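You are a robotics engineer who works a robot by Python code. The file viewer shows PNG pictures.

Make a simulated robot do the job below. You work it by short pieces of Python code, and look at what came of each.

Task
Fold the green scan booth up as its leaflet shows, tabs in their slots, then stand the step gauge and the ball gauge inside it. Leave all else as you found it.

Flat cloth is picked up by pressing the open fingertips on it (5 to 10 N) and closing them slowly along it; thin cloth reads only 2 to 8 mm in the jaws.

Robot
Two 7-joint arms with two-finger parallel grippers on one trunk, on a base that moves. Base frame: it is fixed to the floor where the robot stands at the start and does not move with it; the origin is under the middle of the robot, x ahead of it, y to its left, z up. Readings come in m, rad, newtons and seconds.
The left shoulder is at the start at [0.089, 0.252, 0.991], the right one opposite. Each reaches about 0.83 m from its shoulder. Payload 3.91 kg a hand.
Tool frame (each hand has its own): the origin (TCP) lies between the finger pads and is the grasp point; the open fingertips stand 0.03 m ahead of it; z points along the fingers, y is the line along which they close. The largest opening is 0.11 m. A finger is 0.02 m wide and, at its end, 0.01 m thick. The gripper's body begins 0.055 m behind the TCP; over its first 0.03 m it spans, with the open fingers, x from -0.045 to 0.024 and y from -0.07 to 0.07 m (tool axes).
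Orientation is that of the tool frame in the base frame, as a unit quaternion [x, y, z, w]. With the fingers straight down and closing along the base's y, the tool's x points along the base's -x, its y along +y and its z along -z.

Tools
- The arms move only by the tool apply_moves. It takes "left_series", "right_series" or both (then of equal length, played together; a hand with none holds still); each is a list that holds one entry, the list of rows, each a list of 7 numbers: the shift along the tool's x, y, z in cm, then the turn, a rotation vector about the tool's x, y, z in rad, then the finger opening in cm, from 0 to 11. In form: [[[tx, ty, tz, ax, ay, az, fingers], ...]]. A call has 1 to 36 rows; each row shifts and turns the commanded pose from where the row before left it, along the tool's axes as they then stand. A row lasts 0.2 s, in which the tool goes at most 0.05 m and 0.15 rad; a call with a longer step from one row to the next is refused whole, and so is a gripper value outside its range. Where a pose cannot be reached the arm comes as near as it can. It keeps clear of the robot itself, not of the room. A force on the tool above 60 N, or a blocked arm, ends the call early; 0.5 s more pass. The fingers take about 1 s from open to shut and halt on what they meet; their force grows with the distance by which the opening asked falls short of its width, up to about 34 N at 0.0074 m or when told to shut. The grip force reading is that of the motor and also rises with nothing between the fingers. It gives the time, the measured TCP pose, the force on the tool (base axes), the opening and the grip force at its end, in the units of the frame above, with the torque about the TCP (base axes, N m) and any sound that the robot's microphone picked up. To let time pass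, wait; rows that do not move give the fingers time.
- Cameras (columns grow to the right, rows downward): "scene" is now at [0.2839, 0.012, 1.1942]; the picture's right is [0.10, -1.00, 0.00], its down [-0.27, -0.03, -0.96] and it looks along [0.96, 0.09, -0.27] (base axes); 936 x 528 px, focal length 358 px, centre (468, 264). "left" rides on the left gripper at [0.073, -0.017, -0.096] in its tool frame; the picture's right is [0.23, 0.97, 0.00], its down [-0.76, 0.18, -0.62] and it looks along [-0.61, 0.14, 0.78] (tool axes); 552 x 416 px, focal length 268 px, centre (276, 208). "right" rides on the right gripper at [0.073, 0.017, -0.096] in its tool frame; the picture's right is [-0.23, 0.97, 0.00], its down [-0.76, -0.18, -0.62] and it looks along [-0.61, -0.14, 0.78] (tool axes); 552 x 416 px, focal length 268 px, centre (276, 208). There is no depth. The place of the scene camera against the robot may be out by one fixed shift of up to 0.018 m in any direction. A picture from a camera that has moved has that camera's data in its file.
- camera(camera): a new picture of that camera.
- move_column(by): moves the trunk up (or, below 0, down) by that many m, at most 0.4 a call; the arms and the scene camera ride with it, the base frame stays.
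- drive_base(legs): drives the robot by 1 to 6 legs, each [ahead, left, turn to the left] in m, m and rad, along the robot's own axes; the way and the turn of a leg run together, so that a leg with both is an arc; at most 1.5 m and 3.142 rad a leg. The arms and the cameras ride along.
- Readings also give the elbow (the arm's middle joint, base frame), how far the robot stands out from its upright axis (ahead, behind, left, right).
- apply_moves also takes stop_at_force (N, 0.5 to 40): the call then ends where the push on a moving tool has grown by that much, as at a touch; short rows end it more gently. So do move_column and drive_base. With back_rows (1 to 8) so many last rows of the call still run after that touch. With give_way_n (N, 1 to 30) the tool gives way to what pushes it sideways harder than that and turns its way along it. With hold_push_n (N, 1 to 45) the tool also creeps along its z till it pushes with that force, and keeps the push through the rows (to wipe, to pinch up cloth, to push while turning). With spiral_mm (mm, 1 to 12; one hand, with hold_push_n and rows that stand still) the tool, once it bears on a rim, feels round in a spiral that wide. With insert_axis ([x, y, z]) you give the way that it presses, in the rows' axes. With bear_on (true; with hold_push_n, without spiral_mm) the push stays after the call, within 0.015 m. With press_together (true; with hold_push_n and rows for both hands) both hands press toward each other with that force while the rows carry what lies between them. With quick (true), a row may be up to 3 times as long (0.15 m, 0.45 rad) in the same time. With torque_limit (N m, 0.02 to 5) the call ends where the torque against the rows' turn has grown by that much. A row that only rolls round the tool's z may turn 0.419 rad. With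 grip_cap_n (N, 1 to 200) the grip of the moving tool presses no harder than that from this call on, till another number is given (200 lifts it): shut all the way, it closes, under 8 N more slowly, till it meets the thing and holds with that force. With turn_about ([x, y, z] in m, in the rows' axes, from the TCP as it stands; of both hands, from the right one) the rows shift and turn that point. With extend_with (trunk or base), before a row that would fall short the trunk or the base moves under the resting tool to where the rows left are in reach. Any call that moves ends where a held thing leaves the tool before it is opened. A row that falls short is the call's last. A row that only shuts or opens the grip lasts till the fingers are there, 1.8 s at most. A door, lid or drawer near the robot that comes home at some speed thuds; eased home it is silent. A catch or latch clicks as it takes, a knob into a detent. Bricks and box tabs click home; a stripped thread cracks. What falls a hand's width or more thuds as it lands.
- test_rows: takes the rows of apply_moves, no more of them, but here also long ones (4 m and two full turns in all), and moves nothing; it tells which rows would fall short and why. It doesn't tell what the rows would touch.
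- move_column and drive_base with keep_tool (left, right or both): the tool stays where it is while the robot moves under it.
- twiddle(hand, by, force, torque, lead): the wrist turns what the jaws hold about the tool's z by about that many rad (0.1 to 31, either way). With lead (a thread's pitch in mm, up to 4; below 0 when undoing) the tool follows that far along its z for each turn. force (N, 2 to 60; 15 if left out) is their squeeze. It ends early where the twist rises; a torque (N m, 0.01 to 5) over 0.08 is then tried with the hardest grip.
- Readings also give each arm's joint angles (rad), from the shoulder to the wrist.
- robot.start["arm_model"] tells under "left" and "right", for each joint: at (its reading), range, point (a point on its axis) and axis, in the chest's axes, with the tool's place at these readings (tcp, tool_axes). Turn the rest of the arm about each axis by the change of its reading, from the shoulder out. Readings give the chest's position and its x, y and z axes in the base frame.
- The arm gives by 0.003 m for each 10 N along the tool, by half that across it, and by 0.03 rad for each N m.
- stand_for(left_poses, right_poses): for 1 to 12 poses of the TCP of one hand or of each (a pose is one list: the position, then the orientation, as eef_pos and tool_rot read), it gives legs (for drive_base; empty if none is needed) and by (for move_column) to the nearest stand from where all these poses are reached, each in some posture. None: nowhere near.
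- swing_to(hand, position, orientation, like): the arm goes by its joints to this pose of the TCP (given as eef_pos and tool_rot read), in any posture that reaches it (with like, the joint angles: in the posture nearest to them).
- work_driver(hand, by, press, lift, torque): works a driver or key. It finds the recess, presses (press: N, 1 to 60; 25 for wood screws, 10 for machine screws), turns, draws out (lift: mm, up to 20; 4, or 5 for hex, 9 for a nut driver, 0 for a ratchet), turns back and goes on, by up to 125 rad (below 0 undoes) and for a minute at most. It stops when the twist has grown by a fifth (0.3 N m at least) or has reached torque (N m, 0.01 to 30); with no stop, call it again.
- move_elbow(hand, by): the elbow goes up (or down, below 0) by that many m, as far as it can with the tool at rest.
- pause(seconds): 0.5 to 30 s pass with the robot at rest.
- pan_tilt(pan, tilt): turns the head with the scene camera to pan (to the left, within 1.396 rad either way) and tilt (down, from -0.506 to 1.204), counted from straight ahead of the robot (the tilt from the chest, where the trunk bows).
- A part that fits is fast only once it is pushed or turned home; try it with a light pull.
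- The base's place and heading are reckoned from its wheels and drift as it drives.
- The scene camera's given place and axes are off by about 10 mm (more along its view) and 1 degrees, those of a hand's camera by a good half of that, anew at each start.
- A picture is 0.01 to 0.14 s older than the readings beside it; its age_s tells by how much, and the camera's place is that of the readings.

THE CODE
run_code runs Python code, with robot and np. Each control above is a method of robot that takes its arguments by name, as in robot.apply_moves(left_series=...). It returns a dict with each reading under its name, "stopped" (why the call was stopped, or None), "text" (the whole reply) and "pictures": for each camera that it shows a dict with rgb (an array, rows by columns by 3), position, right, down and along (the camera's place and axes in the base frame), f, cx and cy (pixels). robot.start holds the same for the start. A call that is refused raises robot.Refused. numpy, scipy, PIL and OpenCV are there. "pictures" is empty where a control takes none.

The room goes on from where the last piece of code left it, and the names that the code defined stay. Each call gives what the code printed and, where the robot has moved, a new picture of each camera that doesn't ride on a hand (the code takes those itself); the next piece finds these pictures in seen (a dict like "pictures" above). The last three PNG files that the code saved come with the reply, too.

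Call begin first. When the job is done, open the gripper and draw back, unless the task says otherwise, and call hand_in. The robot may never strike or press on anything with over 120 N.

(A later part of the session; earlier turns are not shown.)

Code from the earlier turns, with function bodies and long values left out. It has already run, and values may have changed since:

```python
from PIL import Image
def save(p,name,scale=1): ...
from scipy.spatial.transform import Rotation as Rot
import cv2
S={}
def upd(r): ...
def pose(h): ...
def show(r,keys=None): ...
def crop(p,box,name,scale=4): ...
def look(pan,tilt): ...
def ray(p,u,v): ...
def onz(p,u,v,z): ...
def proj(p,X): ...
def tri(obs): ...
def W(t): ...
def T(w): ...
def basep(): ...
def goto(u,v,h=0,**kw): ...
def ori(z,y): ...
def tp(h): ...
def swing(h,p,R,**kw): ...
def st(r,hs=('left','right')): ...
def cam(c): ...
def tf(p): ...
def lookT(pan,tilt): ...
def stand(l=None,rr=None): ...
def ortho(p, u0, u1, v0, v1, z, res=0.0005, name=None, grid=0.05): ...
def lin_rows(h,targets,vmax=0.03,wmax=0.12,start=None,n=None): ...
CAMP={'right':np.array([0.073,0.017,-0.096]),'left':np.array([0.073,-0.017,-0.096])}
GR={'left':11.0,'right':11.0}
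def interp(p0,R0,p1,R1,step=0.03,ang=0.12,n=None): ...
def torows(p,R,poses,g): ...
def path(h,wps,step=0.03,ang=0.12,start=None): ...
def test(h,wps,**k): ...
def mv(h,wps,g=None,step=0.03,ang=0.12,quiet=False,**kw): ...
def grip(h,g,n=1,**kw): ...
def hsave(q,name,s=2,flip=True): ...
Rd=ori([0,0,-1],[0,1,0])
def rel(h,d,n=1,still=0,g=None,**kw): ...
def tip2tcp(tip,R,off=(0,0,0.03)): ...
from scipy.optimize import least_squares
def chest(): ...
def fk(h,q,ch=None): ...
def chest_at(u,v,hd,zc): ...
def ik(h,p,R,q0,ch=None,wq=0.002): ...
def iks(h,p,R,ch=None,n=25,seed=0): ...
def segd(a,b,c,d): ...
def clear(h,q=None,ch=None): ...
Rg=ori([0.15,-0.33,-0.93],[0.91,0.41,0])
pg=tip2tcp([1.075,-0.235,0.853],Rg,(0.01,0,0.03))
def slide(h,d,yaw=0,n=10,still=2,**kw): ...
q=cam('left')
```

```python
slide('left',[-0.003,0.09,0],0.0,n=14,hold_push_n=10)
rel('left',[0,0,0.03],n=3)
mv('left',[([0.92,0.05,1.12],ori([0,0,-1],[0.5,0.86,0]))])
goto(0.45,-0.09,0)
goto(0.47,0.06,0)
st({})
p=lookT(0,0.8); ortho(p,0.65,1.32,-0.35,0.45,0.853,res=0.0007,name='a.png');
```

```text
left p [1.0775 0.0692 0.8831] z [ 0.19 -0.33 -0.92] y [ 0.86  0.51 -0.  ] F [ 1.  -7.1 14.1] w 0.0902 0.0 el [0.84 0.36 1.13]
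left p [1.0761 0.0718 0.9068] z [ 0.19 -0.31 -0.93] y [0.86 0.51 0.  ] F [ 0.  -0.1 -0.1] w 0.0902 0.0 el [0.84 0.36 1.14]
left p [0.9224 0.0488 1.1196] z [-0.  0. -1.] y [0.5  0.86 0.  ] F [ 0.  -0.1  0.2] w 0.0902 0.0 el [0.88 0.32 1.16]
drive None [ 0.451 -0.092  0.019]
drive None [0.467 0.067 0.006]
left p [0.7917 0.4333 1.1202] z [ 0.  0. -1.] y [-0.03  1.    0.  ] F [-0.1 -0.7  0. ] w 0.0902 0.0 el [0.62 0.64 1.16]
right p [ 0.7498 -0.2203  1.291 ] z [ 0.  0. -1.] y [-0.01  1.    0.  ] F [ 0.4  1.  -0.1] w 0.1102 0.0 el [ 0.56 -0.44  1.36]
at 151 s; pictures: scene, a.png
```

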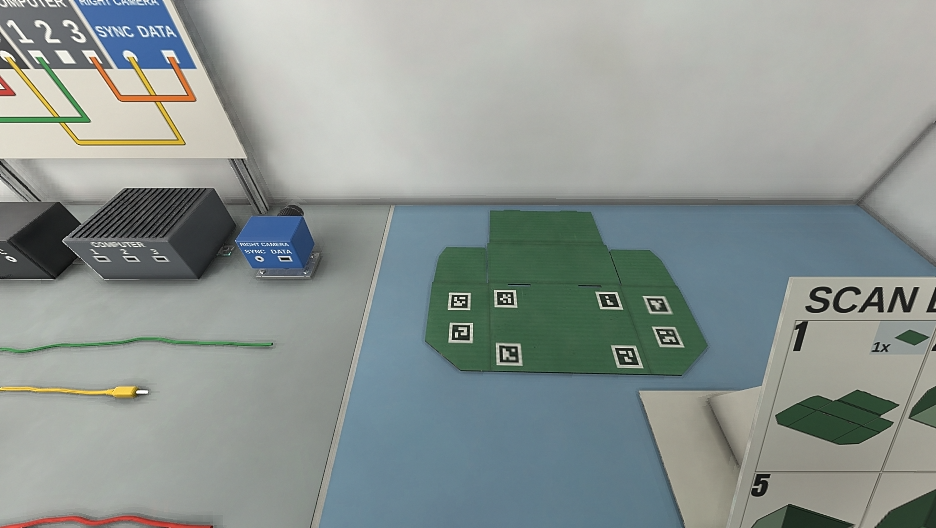

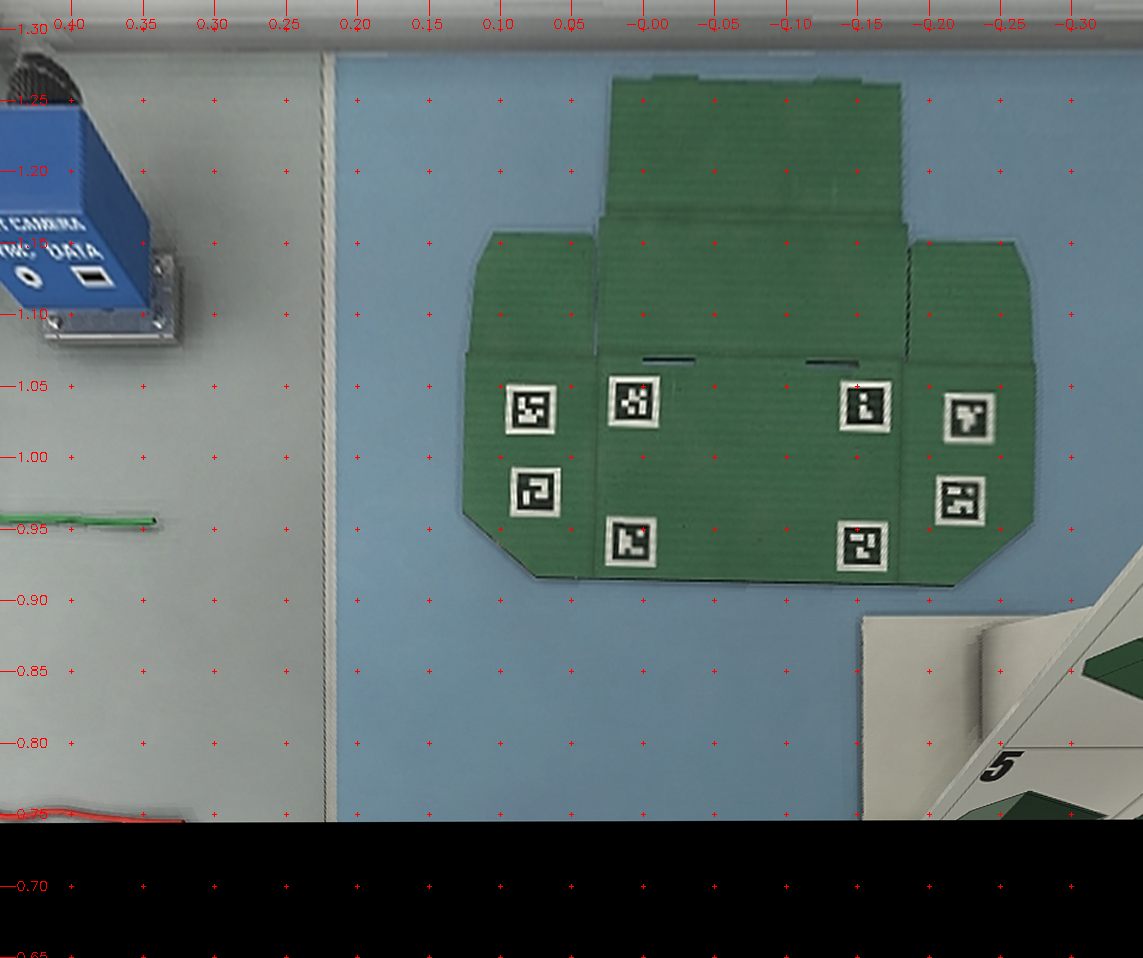

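```python
PS=p
print(cv2.__version__,hasattr(cv2,'aruco'))
im=ortho(p,0.85,1.15,-0.3,0.15,0.853,res=0.0004,grid=0)
g=cv2.cvtColor(im,cv2.COLOR_RGB2GRAY)
if hasattr(cv2,'aruco'):
    for n in dir(cv2.aruco):
        if n.startswith('DICT_'):
            d=cv2.aruco.ArucoDetector(cv2.aruco.getPredefinedDictionary(getattr(cv2.aruco,n)))
            c,i,rej=d.detectMarkers(g)
            if i is not None: print(n,i.ravel())
    print(len(rej))
Image.fromarray(im).save('a.png')
```

```text
4.12.0 True
DICT_4X4_1000 [296 333]
DICT_ARUCO_MIP_36H12 [ 87 192 232  87  87]
DICT_ARUCO_MIP_36h12 [ 87 192 232  87  87]
14
at 151 s; pictures: a.png
```

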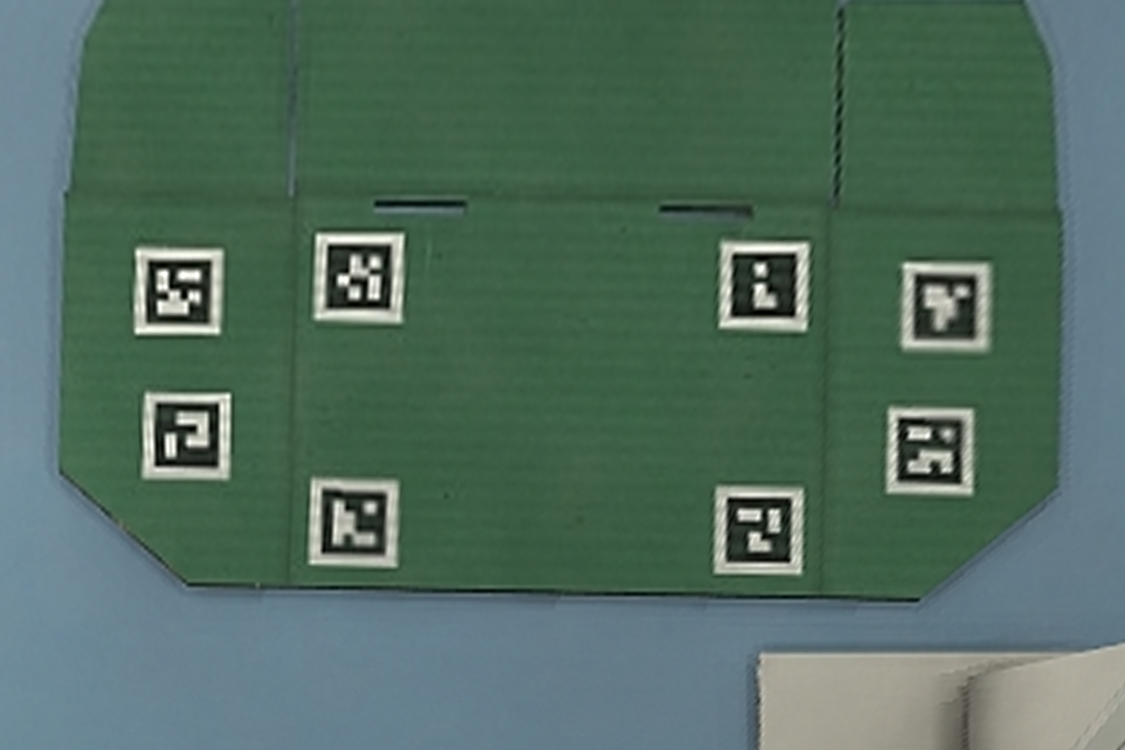

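```python
Rg=ori([0.2,-0.2,-0.96],[0.71,0.71,0])
pg=tip2tcp([1.05,0.02,0.853],Rg,(0.01,0,0.03))
test('left',[([0.95,0.15,1.0],Rg),pg+[0,0,0.03],pg,pg+[0,0.16,0],pg+[-0.16,0.16,0]])
mv('left',[([0.95,0.15,1.0],Rg),pg+[0,0,0.03],pg+[0,0,0.010]],g=9.0); print(clear('left'))
r=mv('left',[pg+[0,0,-0.008]],step=0.002,stop_at_force=3)
rel('left',[0,0,-0.003],still=2)
slide('left',[0.0,0.10,0],0.02,n=14,hold_push_n=10)
slide('left',[-0.01,0.065,0],0.0,n=10,hold_push_n=10)
p=cam('scene'); ortho(p,0.65,1.32,-0.35,0.45,0.853,res=0.0007,name='a.png');
```

```text
every row is in reach
left p [1.0494 0.0174 0.8937] z [ 0.2  -0.2  -0.96] y [ 0.71  0.71 -0.  ] F [0.6 0.6 0.3] w 0.0902 0.1 el [0.86 0.32 1.07]
({'up': np.float64(0.472), 'fore': np.float64(0.255), 'hand': np.float64(0.255), 'cam': np.float64(0.279)}, 'el', array([0.86, 0.32, 1.07]), 'wr', array([1.01, 0.06, 1.07]))
STOPPED: stopped in row 7 (left hand): the force on the tool changed by as much as was asked; the commanded pose now lies on the row's line, as far along as the tool got
left p [1.0509 0.0196 0.8841] z [ 0.2  -0.2  -0.96] y [ 0.71  0.71 -0.  ] F [-0.3 -0.1  0.8] w 0.0902 0.1 el [0.86 0.32 1.07]
left p [1.0509 0.0196 0.8839] z [ 0.2  -0.2  -0.96] y [0.71 0.71 0.  ] F [-0.6  1.   5.2] w 0.0902 0.0 el [0.86 0.32 1.06]
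left p [1.0523 0.1144 0.8848] z [ 0.21 -0.21 -0.95] y [0.7  0.71 0.  ] F [-0.6 -4.2 12.7] w 0.0902 0.1 el [0.84 0.41 1.06]
left p [1.0421 0.178  0.883 ] z [ 0.22 -0.21 -0.95] y [ 0.7   0.72 -0.  ] F [ 1.2 -5.4 13.6] w 0.0902 0.1 el [0.82 0.47 1.06]
at 164 s; pictures: scene, a.png
```

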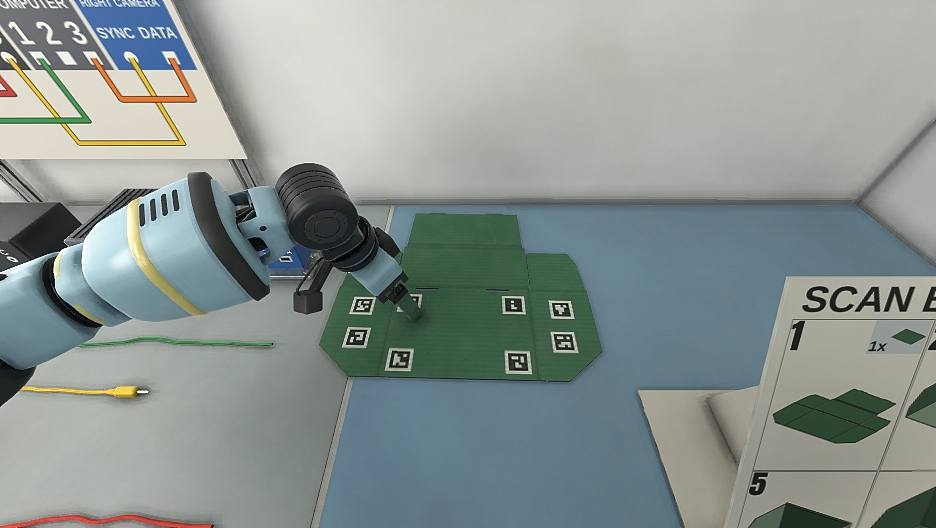

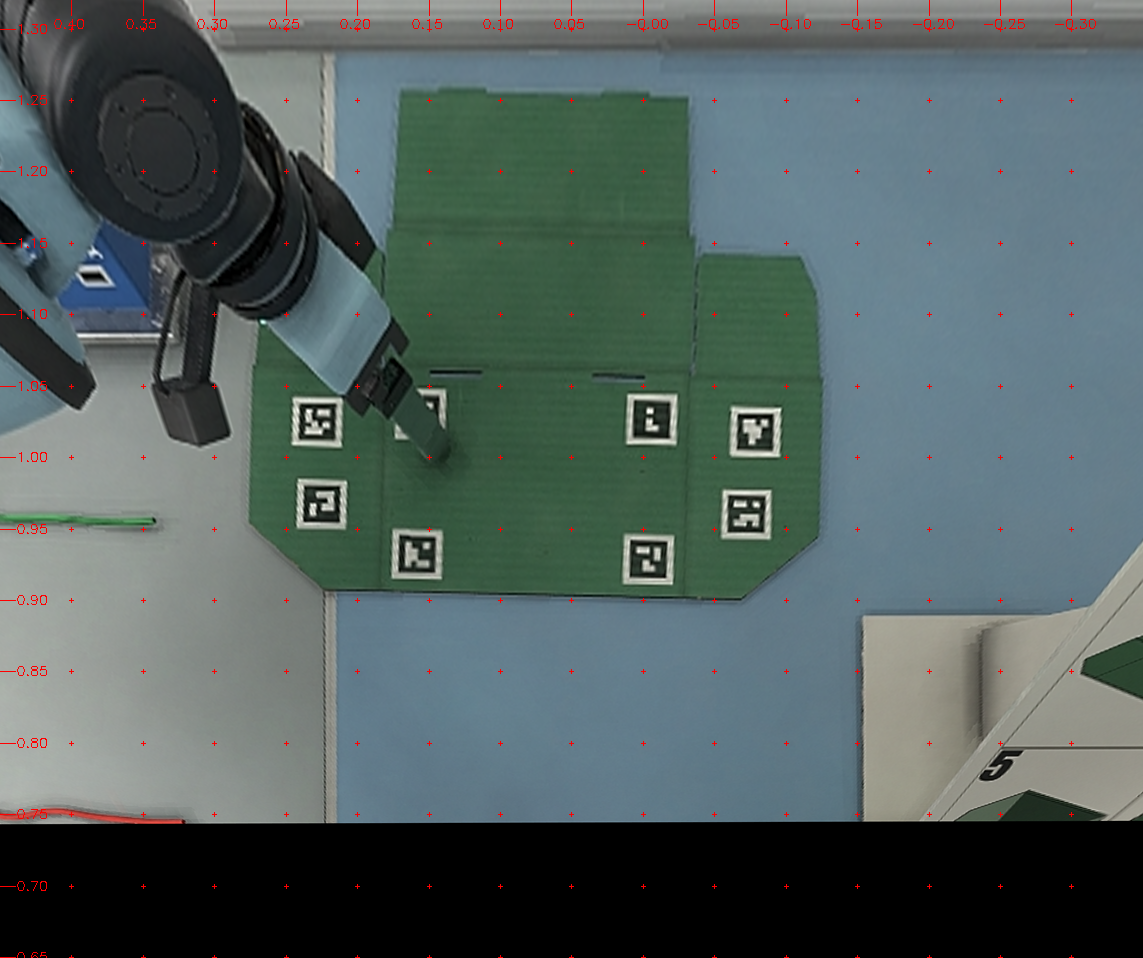

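```python
slide('left',[-0.08,0.008,0],0.02,n=12,hold_push_n=10)
slide('left',[-0.09,0.0,0],0.0,n=12,hold_push_n=10)
rel('left',[0,0,0.03],n=3)
mv('left',[([0.80,0.33,1.08],ori([0,0,-1],[0.5,0.86,0]))])
goto(0.38,0.12)
p=lookT(-0.05,0.95); ortho(p,0.6,1.2,-0.3,0.45,0.853,res=0.0007,name='a.png');
```

```text
left p [0.9638 0.188  0.8838] z [ 0.22 -0.2  -0.95] y [0.68 0.73 0.  ] F [ 4.5 -0.6 11.8] w 0.0902 0.2 el [0.79 0.5  1.05]
left p [0.8733 0.189  0.8842] z [ 0.22 -0.2  -0.95] y [0.68 0.74 0.  ] F [ 5.7  0.6 13.3] w 0.0901 0.0 el [0.76 0.53 1.04]
left p [0.8707 0.1893 0.909 ] z [ 0.21 -0.19 -0.96] y [0.68 0.73 0.  ] F [-0.   0.1 -0.7] w 0.09 0.1 el [0.77 0.53 1.05]
left p [0.8003 0.3311 1.08  ] z [-0.  0. -1.] y [0.5  0.87 0.  ] F [ 0.3  0.5 -0.9] w 0.09 0.0 el [0.7  0.6  1.16]
drive None [0.385 0.121 0.   ]
at 176 s; pictures: scene, a.png
```

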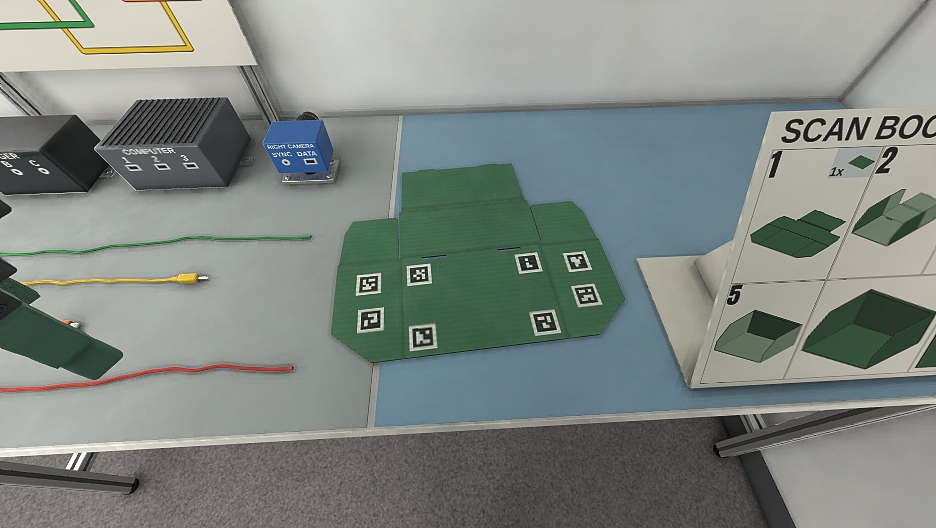

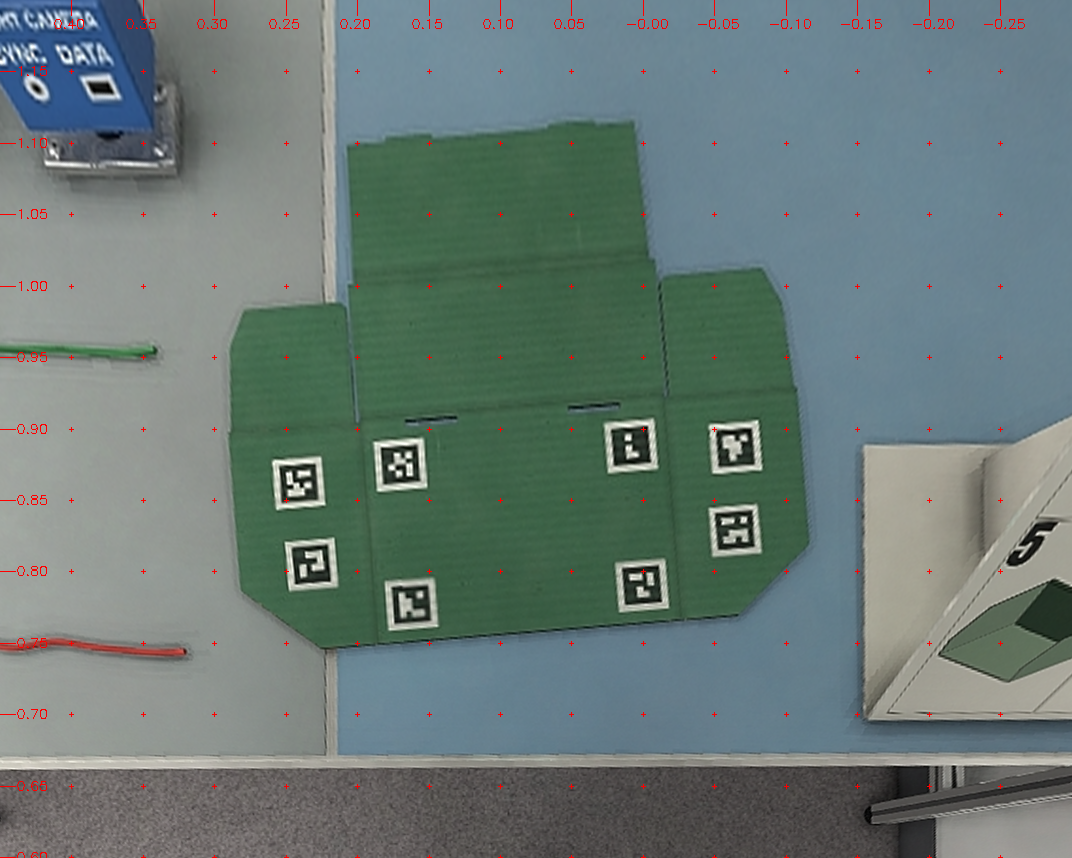

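```python
def squares(p,z=0.853,box=(0.66,1.15,-0.2,0.36),res=0.0004,dbg=None):
    u0,u1,v0,v1=box
    im=ortho(p,u0,u1,v0,v1,z,res=res,grid=0).astype(np.float32)
    mn=cv2.GaussianBlur(im.min(2),(0,0),1.0)
    gm=(im[...,1]>im[...,0]*1.2)&(im[...,1]>im[...,2]*1.1)
    gl=np.median(mn[gm]) if gm.sum()>100 else 60
    out=[]
    m=(mn>gl*1.0+55).astype(np.uint8)
    cs,hi=cv2.findContours(m,cv2.RETR_CCOMP,cv2.CHAIN_APPROX_NONE)
    for c,h in zip(cs,hi[0] if hi is not None else []):
        if h[3]!=-1: continue
        a=cv2.contourArea(c)*res*res
        if not 0.0009<a<0.0017: continue
        (cx,cy),(w,hh),an=cv2.minAreaRect(c)
        if a/(w*hh*res*res)<0.9 or not 0.85<w/hh<1.18: continue
        M=cv2.moments(c); X=np.array([u1-M['m01']/M['m00']*res,v1-M['m10']/M['m00']*res,z])
        out.append((X,proj(p,X)))
    return out
OBS=[]
def grab(c):
    p=cam(c); sq=squares(p); OBS.append((c,p,sq)); print(c,len(sq),[np.round(X[:2],3).tolist() for X,_ in sq]); return p
grab('scene')
for pt in[(0.3,1.1),(-0.35,0.8)]:
    upd(robot.pan_tilt(pan=pt[0],tilt=pt[1])); grab('scene')
upd(robot.pan_tilt(pan=0,tilt=0.95))
def yawR(a,tilt=0): return Rot.from_euler('z',a)*Rot.from_euler('y',-tilt)*Rd
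for pos,R in[([0.76,0.16,1.02],yawR(-0.2,0)),([0.80,0.22,0.99],yawR(-1.2,0.0)),([0.78,0.25,0.97],yawR(-0.9,0.3)),([0.86,0.20,1.0],yawR(-1.7,-0.1)),([0.77,0.12,0.97],yawR(0.0,0.1))]:
    mv('left',[(pos,R)]); upd(robot.pause(seconds=0.5)); grab('left')
mv('left',[([0.75,0.40,1.06],yawR(-0.8,0))])
```

```text
scene 8 [[0.777, 0.162], [0.79, 0.001], [0.805, 0.232], [0.829, -0.064], [0.862, 0.241], [0.875, 0.17], [0.887, -0.064], [0.888, 0.009]]
scene 8 [[0.776, 0.162], [0.789, 0.0], [0.804, 0.232], [0.828, -0.065], [0.861, 0.241], [0.874, 0.17], [0.886, -0.065], [0.887, 0.008]]
scene 8 [[0.779, 0.162], [0.792, 0.001], [0.807, 0.232], [0.83, -0.064], [0.864, 0.241], [0.877, 0.17], [0.888, -0.064], [0.89, 0.009]]
left p [0.7594 0.1588 1.0222] z [-0. -0. -1.] y [ 0.2   0.98 -0.  ] F [-0.6  0.   0.2] w 0.09 0.1 el [0.76 0.46 1.16]
left 6 [[0.787, 0.151], [0.801, -0.009], [0.814, 0.22], [0.84, -0.073], [0.869, 0.228], [0.883, 0.159]]
left p [0.799  0.2201 0.9888] z [-0.   -0.01 -1.  ] y [ 0.93  0.37 -0.01] F [-0.4  1.1  0.1] w 0.09 0.0 el [0.74 0.52 1.14]
left 4 [[0.785, 0.154], [0.812, 0.223], [0.867, 0.232], [0.88, 0.162]]
left p [0.7811 0.2506 0.9718] z [ 0.18 -0.23 -0.96] y [0.79 0.62 0.  ] F [1.4 0.9 1.4] w 0.09 0.0 el [0.69 0.6  1.11]
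left 4 [[0.812, 0.222], [0.868, 0.231], [0.88, 0.161], [0.894, 0.003]]
left p [0.8604 0.2005 0.9977] z [ 0.02  0.1  -0.99] y [ 0.99 -0.12  0.  ] F [0.4 0.  0.5] w 0.09 0.1 el [0.76 0.47 1.15]
left 3 [[0.813, 0.224], [0.869, 0.234], [0.882, 0.164]]
left p [0.7671 0.1203 0.9705] z [ 0.1   0.   -0.99] y [-0.  1.  0.] F [ 0.2  0.5 -0.4] w 0.09 0.0 el [0.77 0.43 1.13]
left 5 [[0.788, 0.151], [0.802, -0.008], [0.841, -0.072], [0.883, 0.159], [0.899, -0.072]]
left p [0.7514 0.4002 1.0589] z [-0.  0. -1.] y [ 0.72  0.7  -0.  ] F [-0.2  0.1 -0.2] w 0.09 0.1 el [0.61 0.66 1.16]
at 196 s; pictures: scene
```

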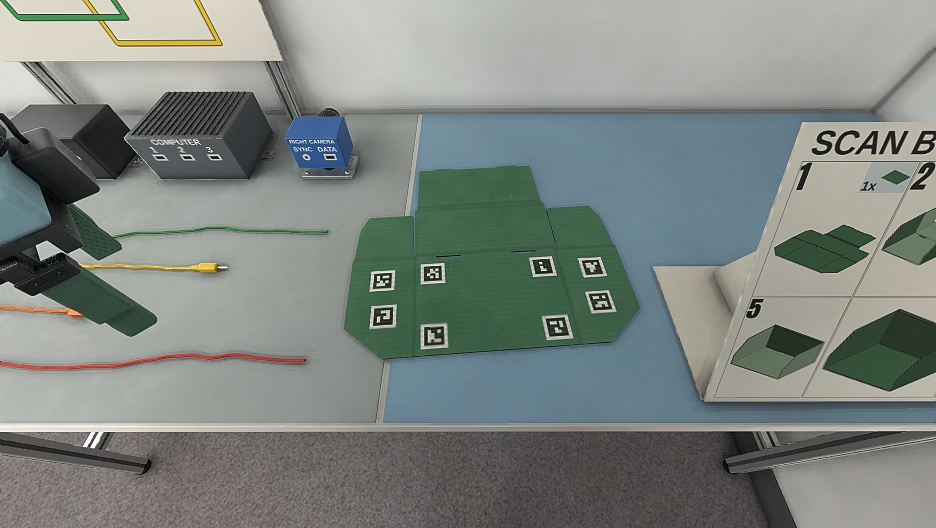

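```python
print(S['left_joint angles'],S['right_joint angles'],clear('right'),tp('right')[0])
Rr=yawR(0.6,0.35)
for q in iks('right',np.array([0.80,0.04,0.885]),Rr,n=16): print(np.round(q,2),clear('right',q))
test('right',[([0.66,-0.05,1.1],yawR(0.3,0)),([0.74,0.02,1.02],yawR(0.3,0)),([0.80,0.04,0.885],Rr)])
```

```text
[1.988, 1.122, -1.178, 2.264, 1.801, -1.861, 0.367] [0.372, 2.213, 0.929, 1.991, -0.599, 1.871, -2.213] ({'up': np.float64(0.376), 'fore': np.float64(0.418), 'hand': np.float64(0.27), 'cam': np.float64(0.388)}, 'el', array([ 0.48, -0.39,  1.36]), 'wr', array([ 0.66, -0.17,  1.48])) [ 0.6618729  -0.16721971  1.2899    ]
[ 0.97  0.3  -0.73  2.21  0.57 -1.98  0.44] ({'up': np.float64(0.101), 'fore': np.float64(0.078), 'hand': np.float64(0.167), 'cam': np.float64(0.154)}, 'el', array([ 0.63, -0.21,  0.88]), 'wr', array([0.75, 0.  , 1.06]))
[ 1.7   0.63 -1.52  2.21 -2.15  1.42 -2.15] ({'up': np.float64(0.162), 'fore': np.float64(0.087), 'hand': np.float64(0.167), 'cam': np.float64(0.154)}, 'el', array([ 0.72, -0.3 ,  1.06]), 'wr', array([0.75, 0.  , 1.06]))
[-1.12  2.55  1.28  2.21  1.07 -1.18  1.14] ({'up': np.float64(0.136), 'fore': np.float64(0.1), 'hand': np.float64(0.167), 'cam': np.float64(0.154)}, 'el', array([ 0.74, -0.3 ,  1.14]), 'wr', array([0.75, 0.  , 1.06]))
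[-1.12  2.55  1.28  2.21 -2.07  1.18 -2.  ] ({'up': np.float64(0.136), 'fore': np.float64(0.1), 'hand': np.float64(0.167), 'cam': np.float64(0.154)}, 'el', array([ 0.74, -0.3 ,  1.14]), 'wr', array([0.75, 0.  , 1.06]))
[ 0.96  0.28 -0.71  2.21  0.55 -1.99  0.42] ({'up': np.float64(0.1), 'fore': np.float64(0.078), 'hand': np.float64(0.167), 'cam': np.float64(0.154)}, 'el', array([ 0.62, -0.21,  0.88]), 'wr', array([0.75, 0.  , 1.06]))
[ 0.96  0.29 -0.71  2.21 -2.59  1.99 -2.72] ({'up': np.float64(0.1), 'fore': np.float64(0.078), 'hand': np.float64(0.167), 'cam': np.float64(0.154)}, 'el', array([ 0.62, -0.21,  0.88]), 'wr', array([0.75, 0.  , 1.06]))
[ 0.96  0.28 -0.71  2.21  0.55 -1.99  0.42] ({'up': np.float64(0.1), 'fore': np.float64(0.078), 'hand': np.float64(0.167), 'cam': np.float64(0.154)}, 'el', array([ 0.62, -0.21,  0.88]), 'wr', array([0.75, 0.  , 1.06]))
right hand would fall short: row 1, 2, 3 (row 1: the arm would meet the robot's body; short by 0.029 m and 0.035 rad; another posture of the arm reaches the last pose; with extend_with the robot looks for a place from which the rows are in reach)
at 196 s; pictures: scene
```

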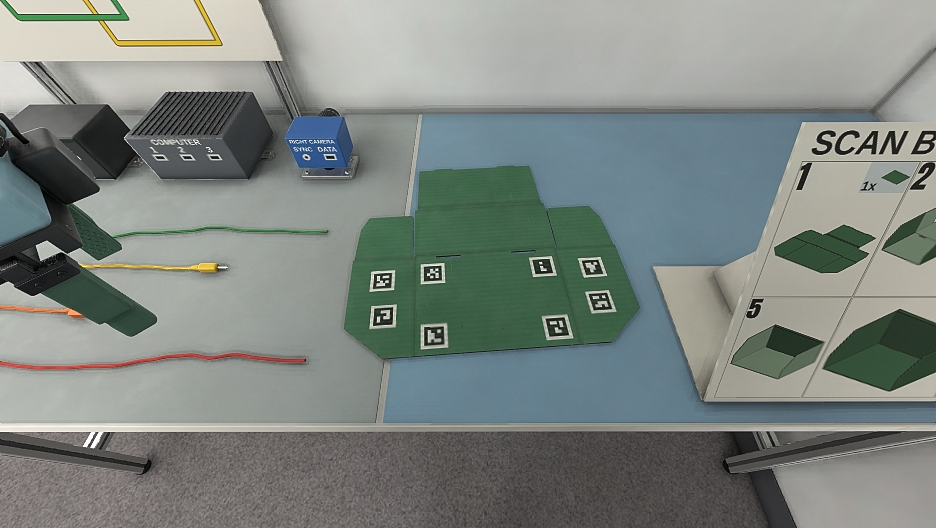

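```python
def clear(h,q=None,ch=None):
    p,M,pts=fk(h,S[h+'_joint angles'] if q is None else q,ch)
    camp=p+M@CAMP[h]
    a,b=np.meshgrid(np.linspace(0,1,14),np.linspace(-0.58,-0.155,22))
    F=np.stack([0.70+0.165*a.ravel(),b.ravel(),0.85+0.268*a.ravel()],1)
    F=np.vstack([F,np.stack([0.89-0.025*a.ravel(),np.minimum(b.ravel(),-0.23),0.85+0.25*a.ravel()],1)])
    out={}; t=np.linspace(0,1,25)[:,None]
    for n,(a,b) in dict(up=(pts[1],pts[3]),fore=(pts[3],pts[5]),hand=(pts[5],p),cam=(camp,camp)).items():
        A=a+(b-a)*t; out[n]=float(round(np.min(np.linalg.norm(A[:,None]-F[None],axis=2)),3))
    return out,'el',np.round(pts[3],2).tolist(),'wr',np.round(pts[5],2).tolist()
B_OLD=basep()
goto(0.10,0.2)
ptgt=np.array([0.52,0.02,1.05]); Rt=yawR(0.3,0)
q,e=ik('right',ptgt,Rt,np.array([1.85,0.7,-1.5,2.1,1.2,-1.6,1.2])); print(np.round(q,2),e,clear('right',q))
swing('right',ptgt,Rt,like=[float(x) for x in q]); print(S['right_joint angles'])
goto(0.26,0.16)
print(clear('right')); st({})
```

```text
drive None [0.091 0.197 0.001]
[ 2.03  0.75 -1.29  2.04  1.71 -1.82  1.01] 1.1095263444377173e-05 ({'up': 0.405, 'fore': 0.382, 'hand': 0.312, 'cam': 0.409}, 'el', [0.42, -0.26, 1.16], 'wr', [0.52, 0.02, 1.24])
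right p [0.5196 0.02   1.0513] z [-0.  0. -1.] y [-0.3   0.96  0.  ] F [ 0.7 -0.3  0.5] w 0.1102 0.1 el [ 0.41 -0.26  1.15]
[1.998, 0.742, -1.262, 2.04, 1.7, -1.84, 1.016]
drive None [0.257 0.158 0.004]
({'up': 0.256, 'fore': 0.233, 'hand': 0.181, 'cam': 0.265}, 'el', [0.59, -0.29, 1.16], 'wr', [0.69, -0.02, 1.24])
left p [0.6281 0.4437 1.0581] z [-0.  0. -1.] y [ 0.72  0.7  -0.  ] F [-1.5  0.3 -0.2] w 0.09 0.1 el [0.49 0.7  1.16]
right p [ 0.6886 -0.014   1.0502] z [-0.    0.01 -1.  ] y [-0.3   0.95  0.01] F [ 0.1  0.7 -0.2] w 0.1102 0.1 el [ 0.59 -0.29  1.15]
at 207 s; pictures: scene
```

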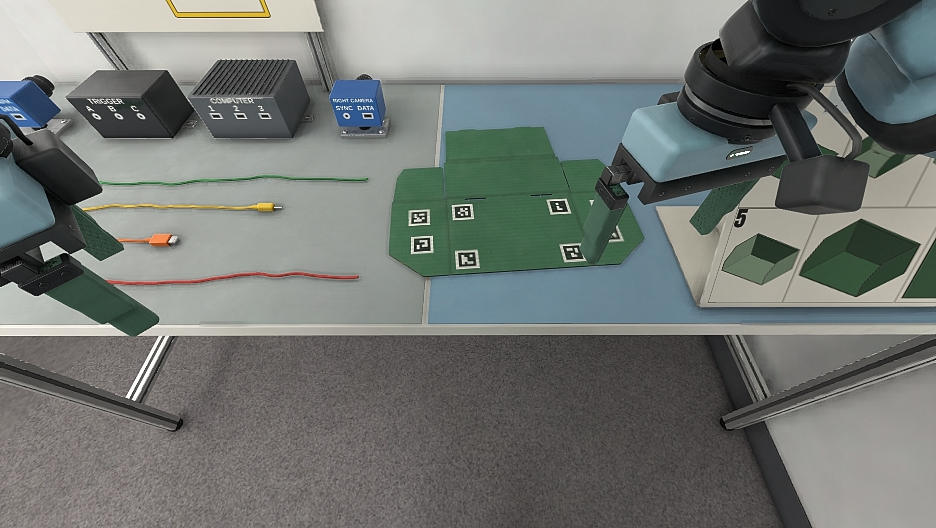

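```python
N1=len(OBS)
grab('scene')
for pos,R in[([0.76,0.03,1.03],yawR(0.2,0)),([0.78,0.0,0.99],yawR(1.1,0.0)),([0.77,0.0,0.97],yawR(0.8,0.3)),([0.84,0.03,1.0],yawR(1.6,-0.05)),([0.77,0.08,0.97],yawR(-0.2,0.1)),([0.78,0.1,0.96],yawR(0.5,0.0))]:
    mv('right',[(pos,R)],quiet=True); print(clear('right')); upd(robot.pause(seconds=0.5)); grab('right')
mv('right',[([0.66,-0.05,1.03],yawR(0.5,0.1))])
grab('scene')
for pos,R in[([0.76,0.2,1.0],yawR(-0.3,0.1)),([0.82,0.25,0.98],yawR(-1.4,0.1))]:
    mv('left',[(pos,R)],quiet=True); upd(robot.pause(seconds=0.5)); grab('left')
mv('left',[([0.75,0.38,1.0],yawR(-1.2,0))])
```

```text
scene 5 [[0.778, 0.165], [0.806, 0.235], [0.863, 0.244], [0.876, 0.173], [0.89, 0.012]]
({'up': 0.23, 'fore': 0.193, 'hand': 0.189, 'cam': 0.244}, 'el', [0.62, -0.24, 1.16], 'wr', [0.76, 0.03, 1.22])
right 5 [[0.804, -0.004], [0.817, 0.223], [0.842, -0.067], [0.899, -0.067], [0.899, 0.004]]
({'up': 0.223, 'fore': 0.159, 'hand': 0.155, 'cam': 0.136}, 'el', [0.61, -0.25, 1.13], 'wr', [0.78, -0.0, 1.18])
right 4 [[0.792, 0.153], [0.805, -0.003], [0.842, -0.066], [0.898, -0.066]]
({'up': 0.239, 'fore': 0.166, 'hand': 0.15, 'cam': 0.147}, 'el', [0.58, -0.3, 1.1], 'wr', [0.73, -0.04, 1.15])
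right 6 [[0.804, -0.002], [0.841, -0.065], [0.873, 0.232], [0.886, 0.163], [0.897, -0.064], [0.898, 0.006]]
({'up': 0.207, 'fore': 0.154, 'hand': 0.188, 'cam': 0.119}, 'el', [0.64, -0.19, 1.15], 'wr', [0.84, 0.04, 1.19])
right 4 [[0.794, 0.158], [0.807, 0.0], [0.889, 0.165], [0.902, 0.008]]
({'up': 0.194, 'fore': 0.176, 'hand': 0.235, 'cam': 0.292}, 'el', [0.64, -0.2, 1.12], 'wr', [0.75, 0.08, 1.16])
right 6 [[0.789, 0.155], [0.802, -0.001], [0.816, 0.223], [0.871, 0.232], [0.896, -0.064], [0.897, 0.007]]
({'up': 0.188, 'fore': 0.169, 'hand': 0.254, 'cam': 0.254}, 'el', [0.64, -0.18, 1.12], 'wr', [0.78, 0.1, 1.15])
right 5 [[0.789, 0.156], [0.802, -0.0], [0.84, -0.063], [0.884, 0.164], [0.896, -0.063]]
right p [ 0.6591 -0.0482  1.0283] z [ 0.1   0.04 -0.99] y [-0.47  0.88 -0.01] F [ 0.9 -0.9 -0.3] w 0.1102 0.0 el [ 0.55 -0.34  1.14]
scene 8 [[0.778, 0.165], [0.792, 0.004], [0.806, 0.235], [0.831, -0.061], [0.863, 0.245], [0.876, 0.173], [0.889, -0.061], [0.89, 0.012]]
left 6 [[0.788, 0.155], [0.803, -0.005], [0.815, 0.224], [0.843, -0.07], [0.87, 0.233], [0.884, 0.164]]
left 4 [[0.786, 0.158], [0.813, 0.227], [0.869, 0.236], [0.882, 0.167]]
left p [0.7522 0.3799 0.9999] z [ 0. -0. -1.] y [0.93 0.36 0.  ] F [ 0.5 -0.8 -0.6] w 0.09 0.2 el [0.58 0.63 1.14]
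at 231 s; pictures: scene
```

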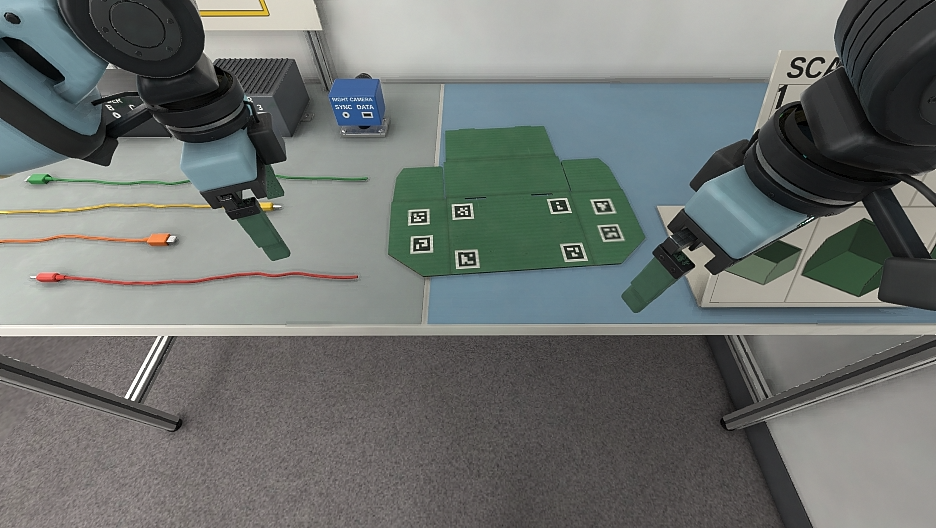

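```python
M0=np.array([X[:2] for X,_ in OBS[0][2]])+[0.008,-0.008]
CAMS=['scene','left','right']
def fix(p,c,par):
    B=np.stack([p['right'],p['down'],p['along']],1); U,_,Vt=np.linalg.svd(B); B=U@Vt
    B2=B@Rot.from_rotvec(par[3:6]).as_matrix()
    q=dict(p); q['position']=p['position']+B@par[:3]; q['right'],q['down'],q['along']=B2.T; return q
def resid(x,pr=True):
    M=x[18:34].reshape(8,2); d=x[34:37]; zb=x[37]; out=[]
    for i,(c,p,sq) in enumerate(OBS):
        k=CAMS.index(c); q=fix(p,c,x[6*k:6*k+6])
        P=np.c_[M,np.full(8,zb)]
        if i<N1: P=Rot.from_euler('z',d[2]).apply(P-[0.83,0.08,0])+[0.83+d[0],0.08+d[1],0]
        for X,px in sq:
            j=np.argmin(np.linalg.norm(M0-X[:2],axis=1)); out+=list(proj(q,P[j])-px)
    if pr:
        for k in range(3): out+=list(x[6*k:6*k+3]/0.01*0.4)+list(x[6*k+3:6*k+6]/0.015*0.4)
        out+=[(zb-0.853)/0.0005*0.4]
    return np.array(out)
x0=np.r_[np.zeros(18),M0.ravel(),0,0,0,0.853]
s=least_squares(resid,x0,loss='soft_l1',f_scale=1.0); x=s.x
print('rms before',np.sqrt(np.mean(resid(x0,False)**2)),'after',np.sqrt(np.mean(resid(x,False)**2)))
CAL={c:x[6*k:6*k+6] for k,c in enumerate(CAMS)}; print({c:np.round(v,4) for c,v in CAL.items()}); MK=x[18:34].reshape(8,2); print(np.round(MK,4),x[34:])
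def cam(c): return fix(tf(robot.camera(camera=c)['pictures'][c]),c,CAL[c])
p=cam('scene'); ortho(p,0.7,1.17,-0.18,0.36,0.853,res=0.0005,name='a.png');
```

```text
rms before 4.8524970136265955 after 0.5911804704468616
{'scene': array([ 0.0093, -0.0076,  0.0011,  0.001 , -0.0063,  0.0047]), 'left': array([ 0.0001, -0.0015, -0.0082, -0.011 ,  0.0144,  0.0125]), 'right': array([ 0.002 ,  0.0021, -0.0083,  0.0024, -0.0002, -0.0015])}
[[ 0.7885  0.1595]
 [ 0.8025 -0.0027]
 [ 0.8163  0.2302]
 [ 0.8413 -0.0676]
 [ 0.8741  0.2398]
 [ 0.8874  0.1679]
 [ 0.8996 -0.0674]
 [ 0.901   0.0059]] [-0.00257277 -0.00341897 -0.00638303  0.85261307]
at 231 s; pictures: a.png
```

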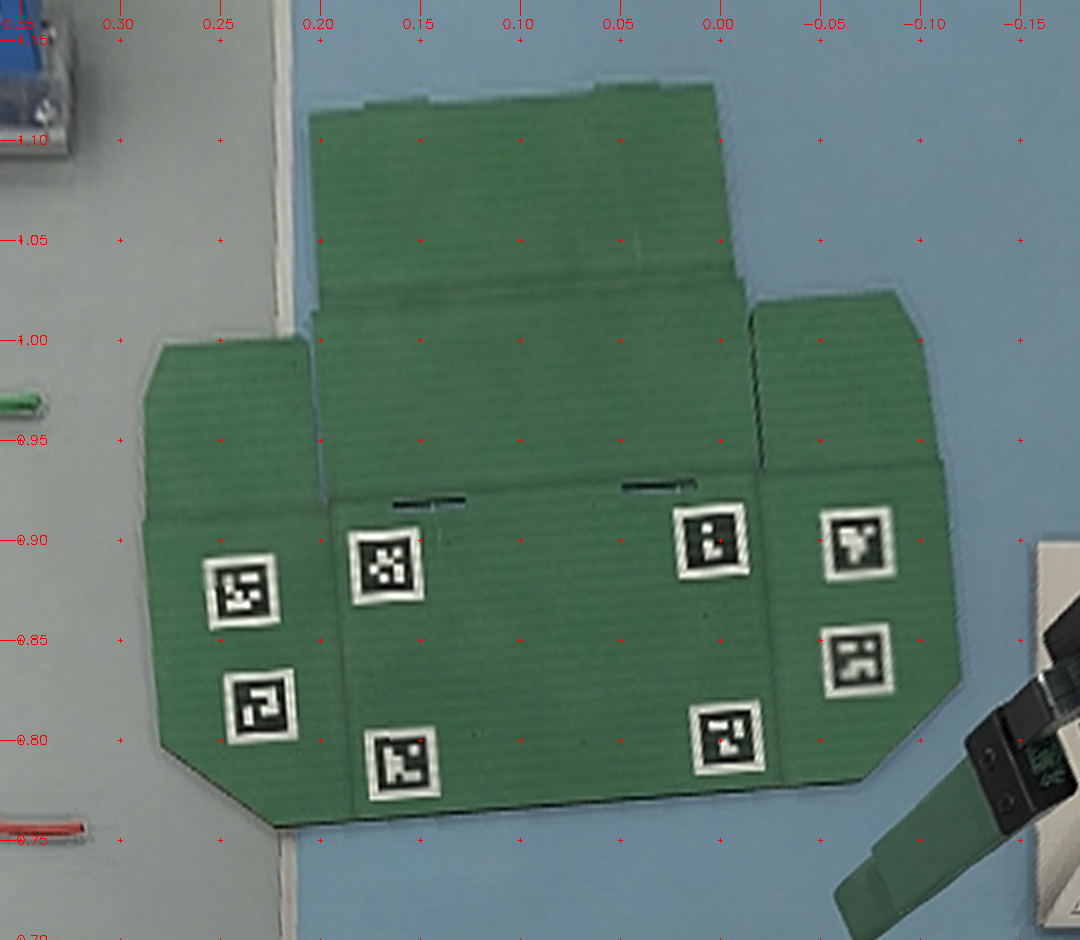

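```python
FM=np.array([[-0.0495,0.0814],[-0.0495,-0.0814],[0.0495,0.0814],[0.0495,-0.0814]])
def fitframe(pts,model):
    pts=np.array(pts);model=np.array(model); a=pts-pts.mean(0); b=model-model.mean(0)
    th=np.arctan2((b[:,0]*a[:,1]-b[:,1]*a[:,0]).sum(),(a*b).sum()); c,s=np.cos(th),np.sin(th)
    t=pts.mean(0)-np.array([[c,-s],[s,c]])@model.mean(0); return np.array([t[0],t[1],th])
BF=fitframe(MK[[0,1,5,7]],FM); print(BF)
ZT=0.85
def B2T(x,F=None):
    F=BF if F is None else F
    return Rot.from_euler('z',F[2]).apply(np.asarray(x,float))+[F[0],F[1],ZT]
def T2B(x,F=None):
    F=BF if F is None else F
    return Rot.from_euler('z',-F[2]).apply(np.asarray(x,float)-[F[0],F[1],ZT])
def RB(R): return Rot.from_euler('z',BF[2])*R
def inB(p,F=None):
    F=BF if F is None else F
    q=dict(p); q['position']=T2B(p['position'],F)
    for k in('right','down','along'): q[k]=Rot.from_euler('z',-F[2]).apply(p[k])
    return q
print(np.round(T2B(np.c_[MK,np.full(8,0.853)]),4))
F1=np.r_[(Rot.from_euler('z',x[36]).apply([BF[0]-0.83,BF[1]-0.08,0])+[0.83+x[34],0.08+x[35],0])[:2],BF[2]+x[36]]
ortho(inB(fix(OBS[0][1],'scene',CAL['scene']),F1),-0.1,0.3,-0.22,0.22,0.003,res=0.00033333,name='a.png',grid=0.02);
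```

```text
[0.84485137 0.08264536 0.0851748 ]
[[-0.0496  0.0813  0.003 ]
 [-0.0495 -0.0815  0.003 ]
 [-0.0159  0.1494  0.003 ]
 [-0.0163 -0.1494  0.003 ]
 [ 0.0425  0.1541  0.003 ]
 [ 0.0497  0.0813  0.003 ]
 [ 0.0418 -0.1542  0.003 ]
 [ 0.0494 -0.0812  0.003 ]]
at 231 s; pictures: a.png
```

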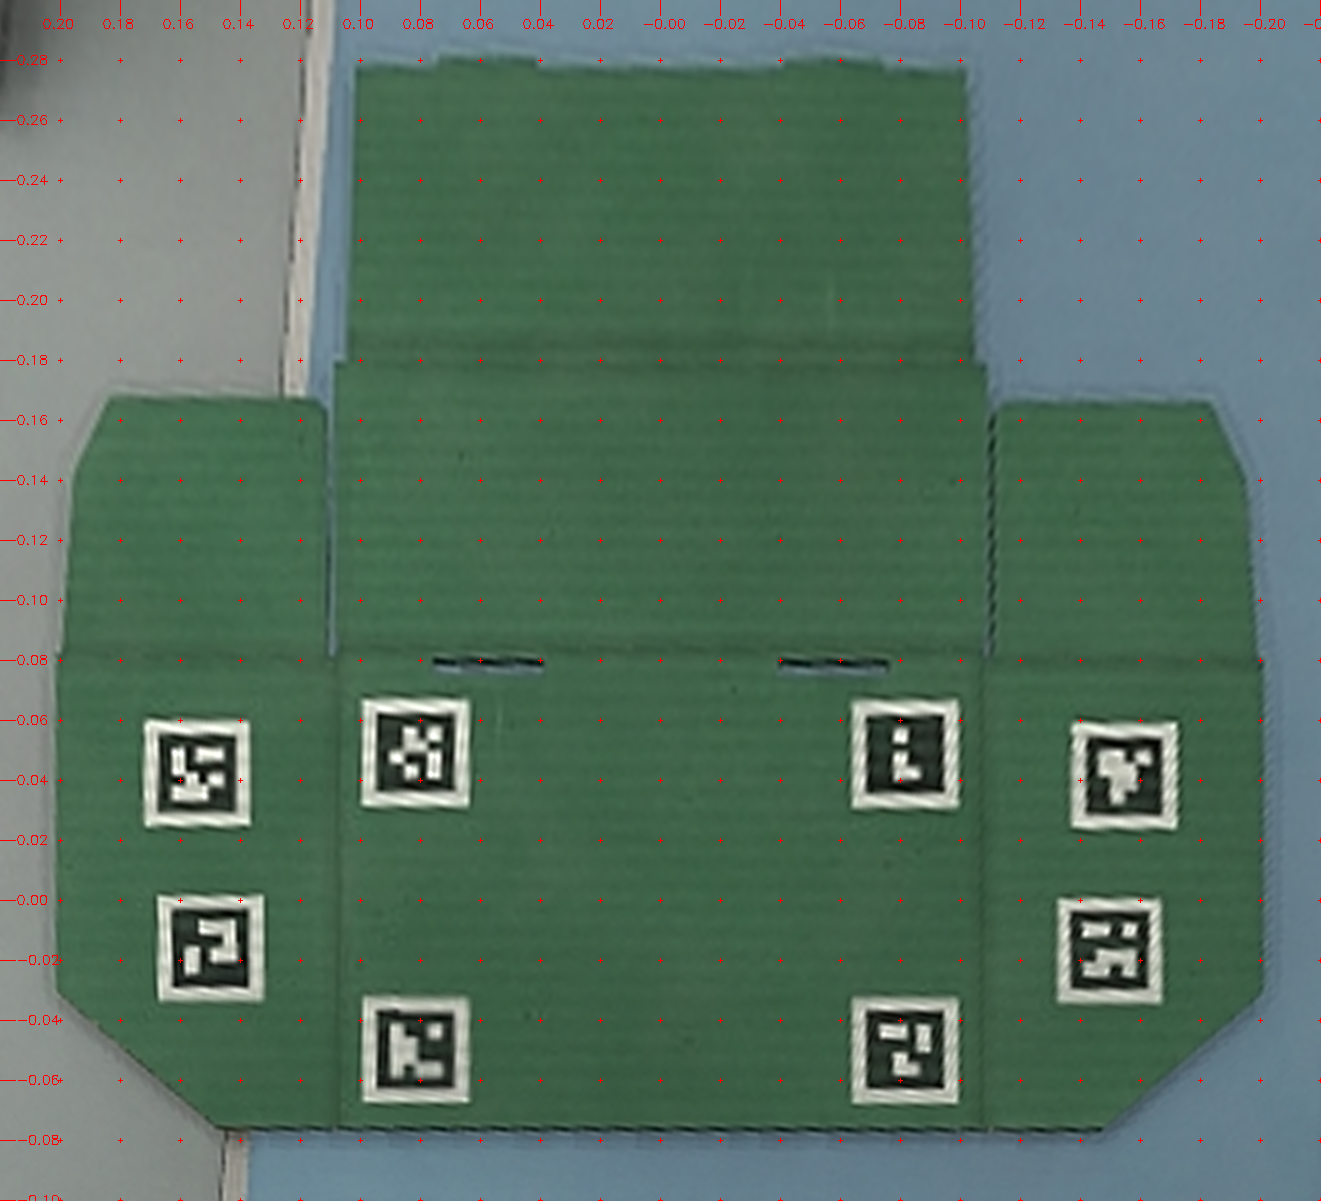

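```python
def press(h,tipB,R,g,depth=0.005,hover=0.03):
    Mx=R.as_matrix()[:,0]; off=(0.01*(-np.sign(Mx[2]) if abs(Mx[2])>0.05 else 0),0,0.03)
    pg=B2T(tipB)-R.apply(off)
    mv(h,[(pg+[0,0,hover],R)],g=g,quiet=True); mv(h,[pg+[0,0,0.008]],quiet=True)
    r=mv(h,[pg+[0,0,-0.008]],step=0.002,stop_at_force=3)
    if depth: rel(h,[0,0,-depth],n=2,still=2)
    print(clear(h))
Rh=RB(yawR(0.7,0.35))
mv('right',[([0.76,0.0,0.97],Rh)],g=6)
press('right',[-0.015,-0.045,0.003],Rh,6.0,depth=0.007)
RL=RB(ori([0,0,-1],[1,0,0]))
test('left',[(B2T([0.025,0.225,0.08]),RL),B2T([0.025,0.225,0.03]),B2T([0.025,0.12,0.11]),B2T([0.025,0.07,0.10])])
```

```text
right p [ 7.614e-01 -2.000e-04  9.718e-01] z [ 0.24  0.24 -0.94] y [-0.71  0.71 -0.  ] F [ 0.8 -0.6  0.4] w 0.0594 0.1 el [ 0.57 -0.31  1.1 ]
STOPPED: stopped in row 7 (right hand): the force on the tool changed by as much as was asked; the commanded pose now lies on the row's line, as far along as the tool got
right p [0.8344 0.0364 0.8852] z [ 0.25  0.24 -0.94] y [-0.71  0.71 -0.  ] F [-0.   0.4  0.1] w 0.0594 0.2 el [ 0.6  -0.26  1.06]
right p [0.8342 0.0365 0.8848] z [ 0.25  0.25 -0.94] y [-0.71  0.7  -0.  ] F [ 0.5 -2.1 12.9] w 0.0594 0.1 el [ 0.6  -0.26  1.06]
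({'up': 0.197, 'fore': 0.109, 'hand': 0.149, 'cam': 0.131}, 'el', [0.6, -0.26, 1.06], 'wr', [0.79, -0.01, 1.06])
every row is in reach
at 237 s; pictures: scene
```

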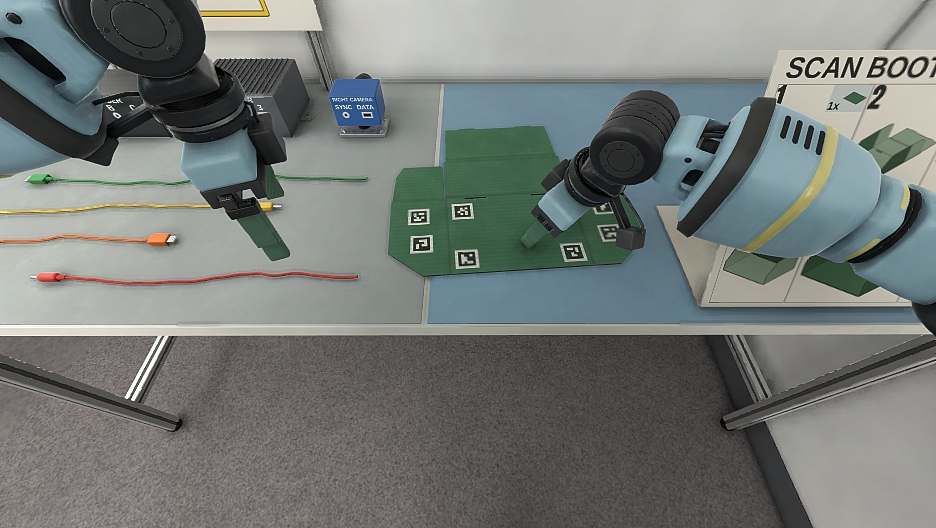

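```python
mv('left',[(B2T([0.025,0.222,0.08]),RL),B2T([0.025,0.222,0.038])],g=5)
r=mv('left',[B2T([0.025,0.222,0.024])],step=0.002,stop_at_force=3)
st({})
def relB(h,d,**k): return rel(h,Rot.from_euler('z',BF[2]).apply(d),**k)
r=relB('left',[0,-0.02,0],n=14,stop_at_force=2.5)
print(T2B(tp('left')[0])); st({})
hsave(cam('left'),'a.png'); hsave(cam('right'),'b.png')
```

```text
left p [0.8507 0.3077 0.8887] z [ 0. -0. -1.] y [1.   0.09 0.  ] F [0.1 0.4 0.2] w 0.0503 0.0 el [0.63 0.52 1.09]
STOPPED: stopped in row 7 (left hand): the force on the tool changed by as much as was asked; the commanded pose now lies on the row's line, as far along as the tool got
left p [0.8518 0.3059 0.8799] z [ 0. -0. -1.] y [ 1.    0.09 -0.  ] F [-0.2 -0.2  0.8] w 0.0504 0.5 el [0.63 0.52 1.08]
left p [0.8518 0.3059 0.8799] z [ 0. -0. -1.] y [ 1.    0.09 -0.  ] F [-0.2 -0.2  0.8] w 0.0504 0.5 el [0.63 0.52 1.08]
right p [0.8346 0.0366 0.8851] z [ 0.25  0.25 -0.94] y [-0.71  0.7  -0.  ] F [ 0.2 -0.8  1.8] w 0.0594 0.1 el [ 0.6  -0.26  1.06]
STOPPED: stopped in row 1 (left hand): the force on the tool changed by as much as was asked; the commanded pose now lies on the row's line, as far along as the tool got
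left p [0.8518 0.306  0.8801] z [ 0. -0. -1.] y [1.   0.09 0.  ] F [0.1 0.6 0. ] w 0.0503 0.0 el [0.63 0.52 1.08]
[0.02595073 0.22190354 0.0301    ]
left p [0.8518 0.306  0.8801] z [ 0. -0. -1.] y [1.   0.09 0.  ] F [0.1 0.6 0. ] w 0.0503 0.0 el [0.63 0.52 1.08]
right p [0.8344 0.0364 0.8852] z [ 0.25  0.25 -0.94] y [-0.71  0.7  -0.  ] F [-0.1 -0.8  0.8] w 0.0595 0.1 el [ 0.6  -0.26  1.06]
at 241 s; pictures: scene, a.png, b.png
```

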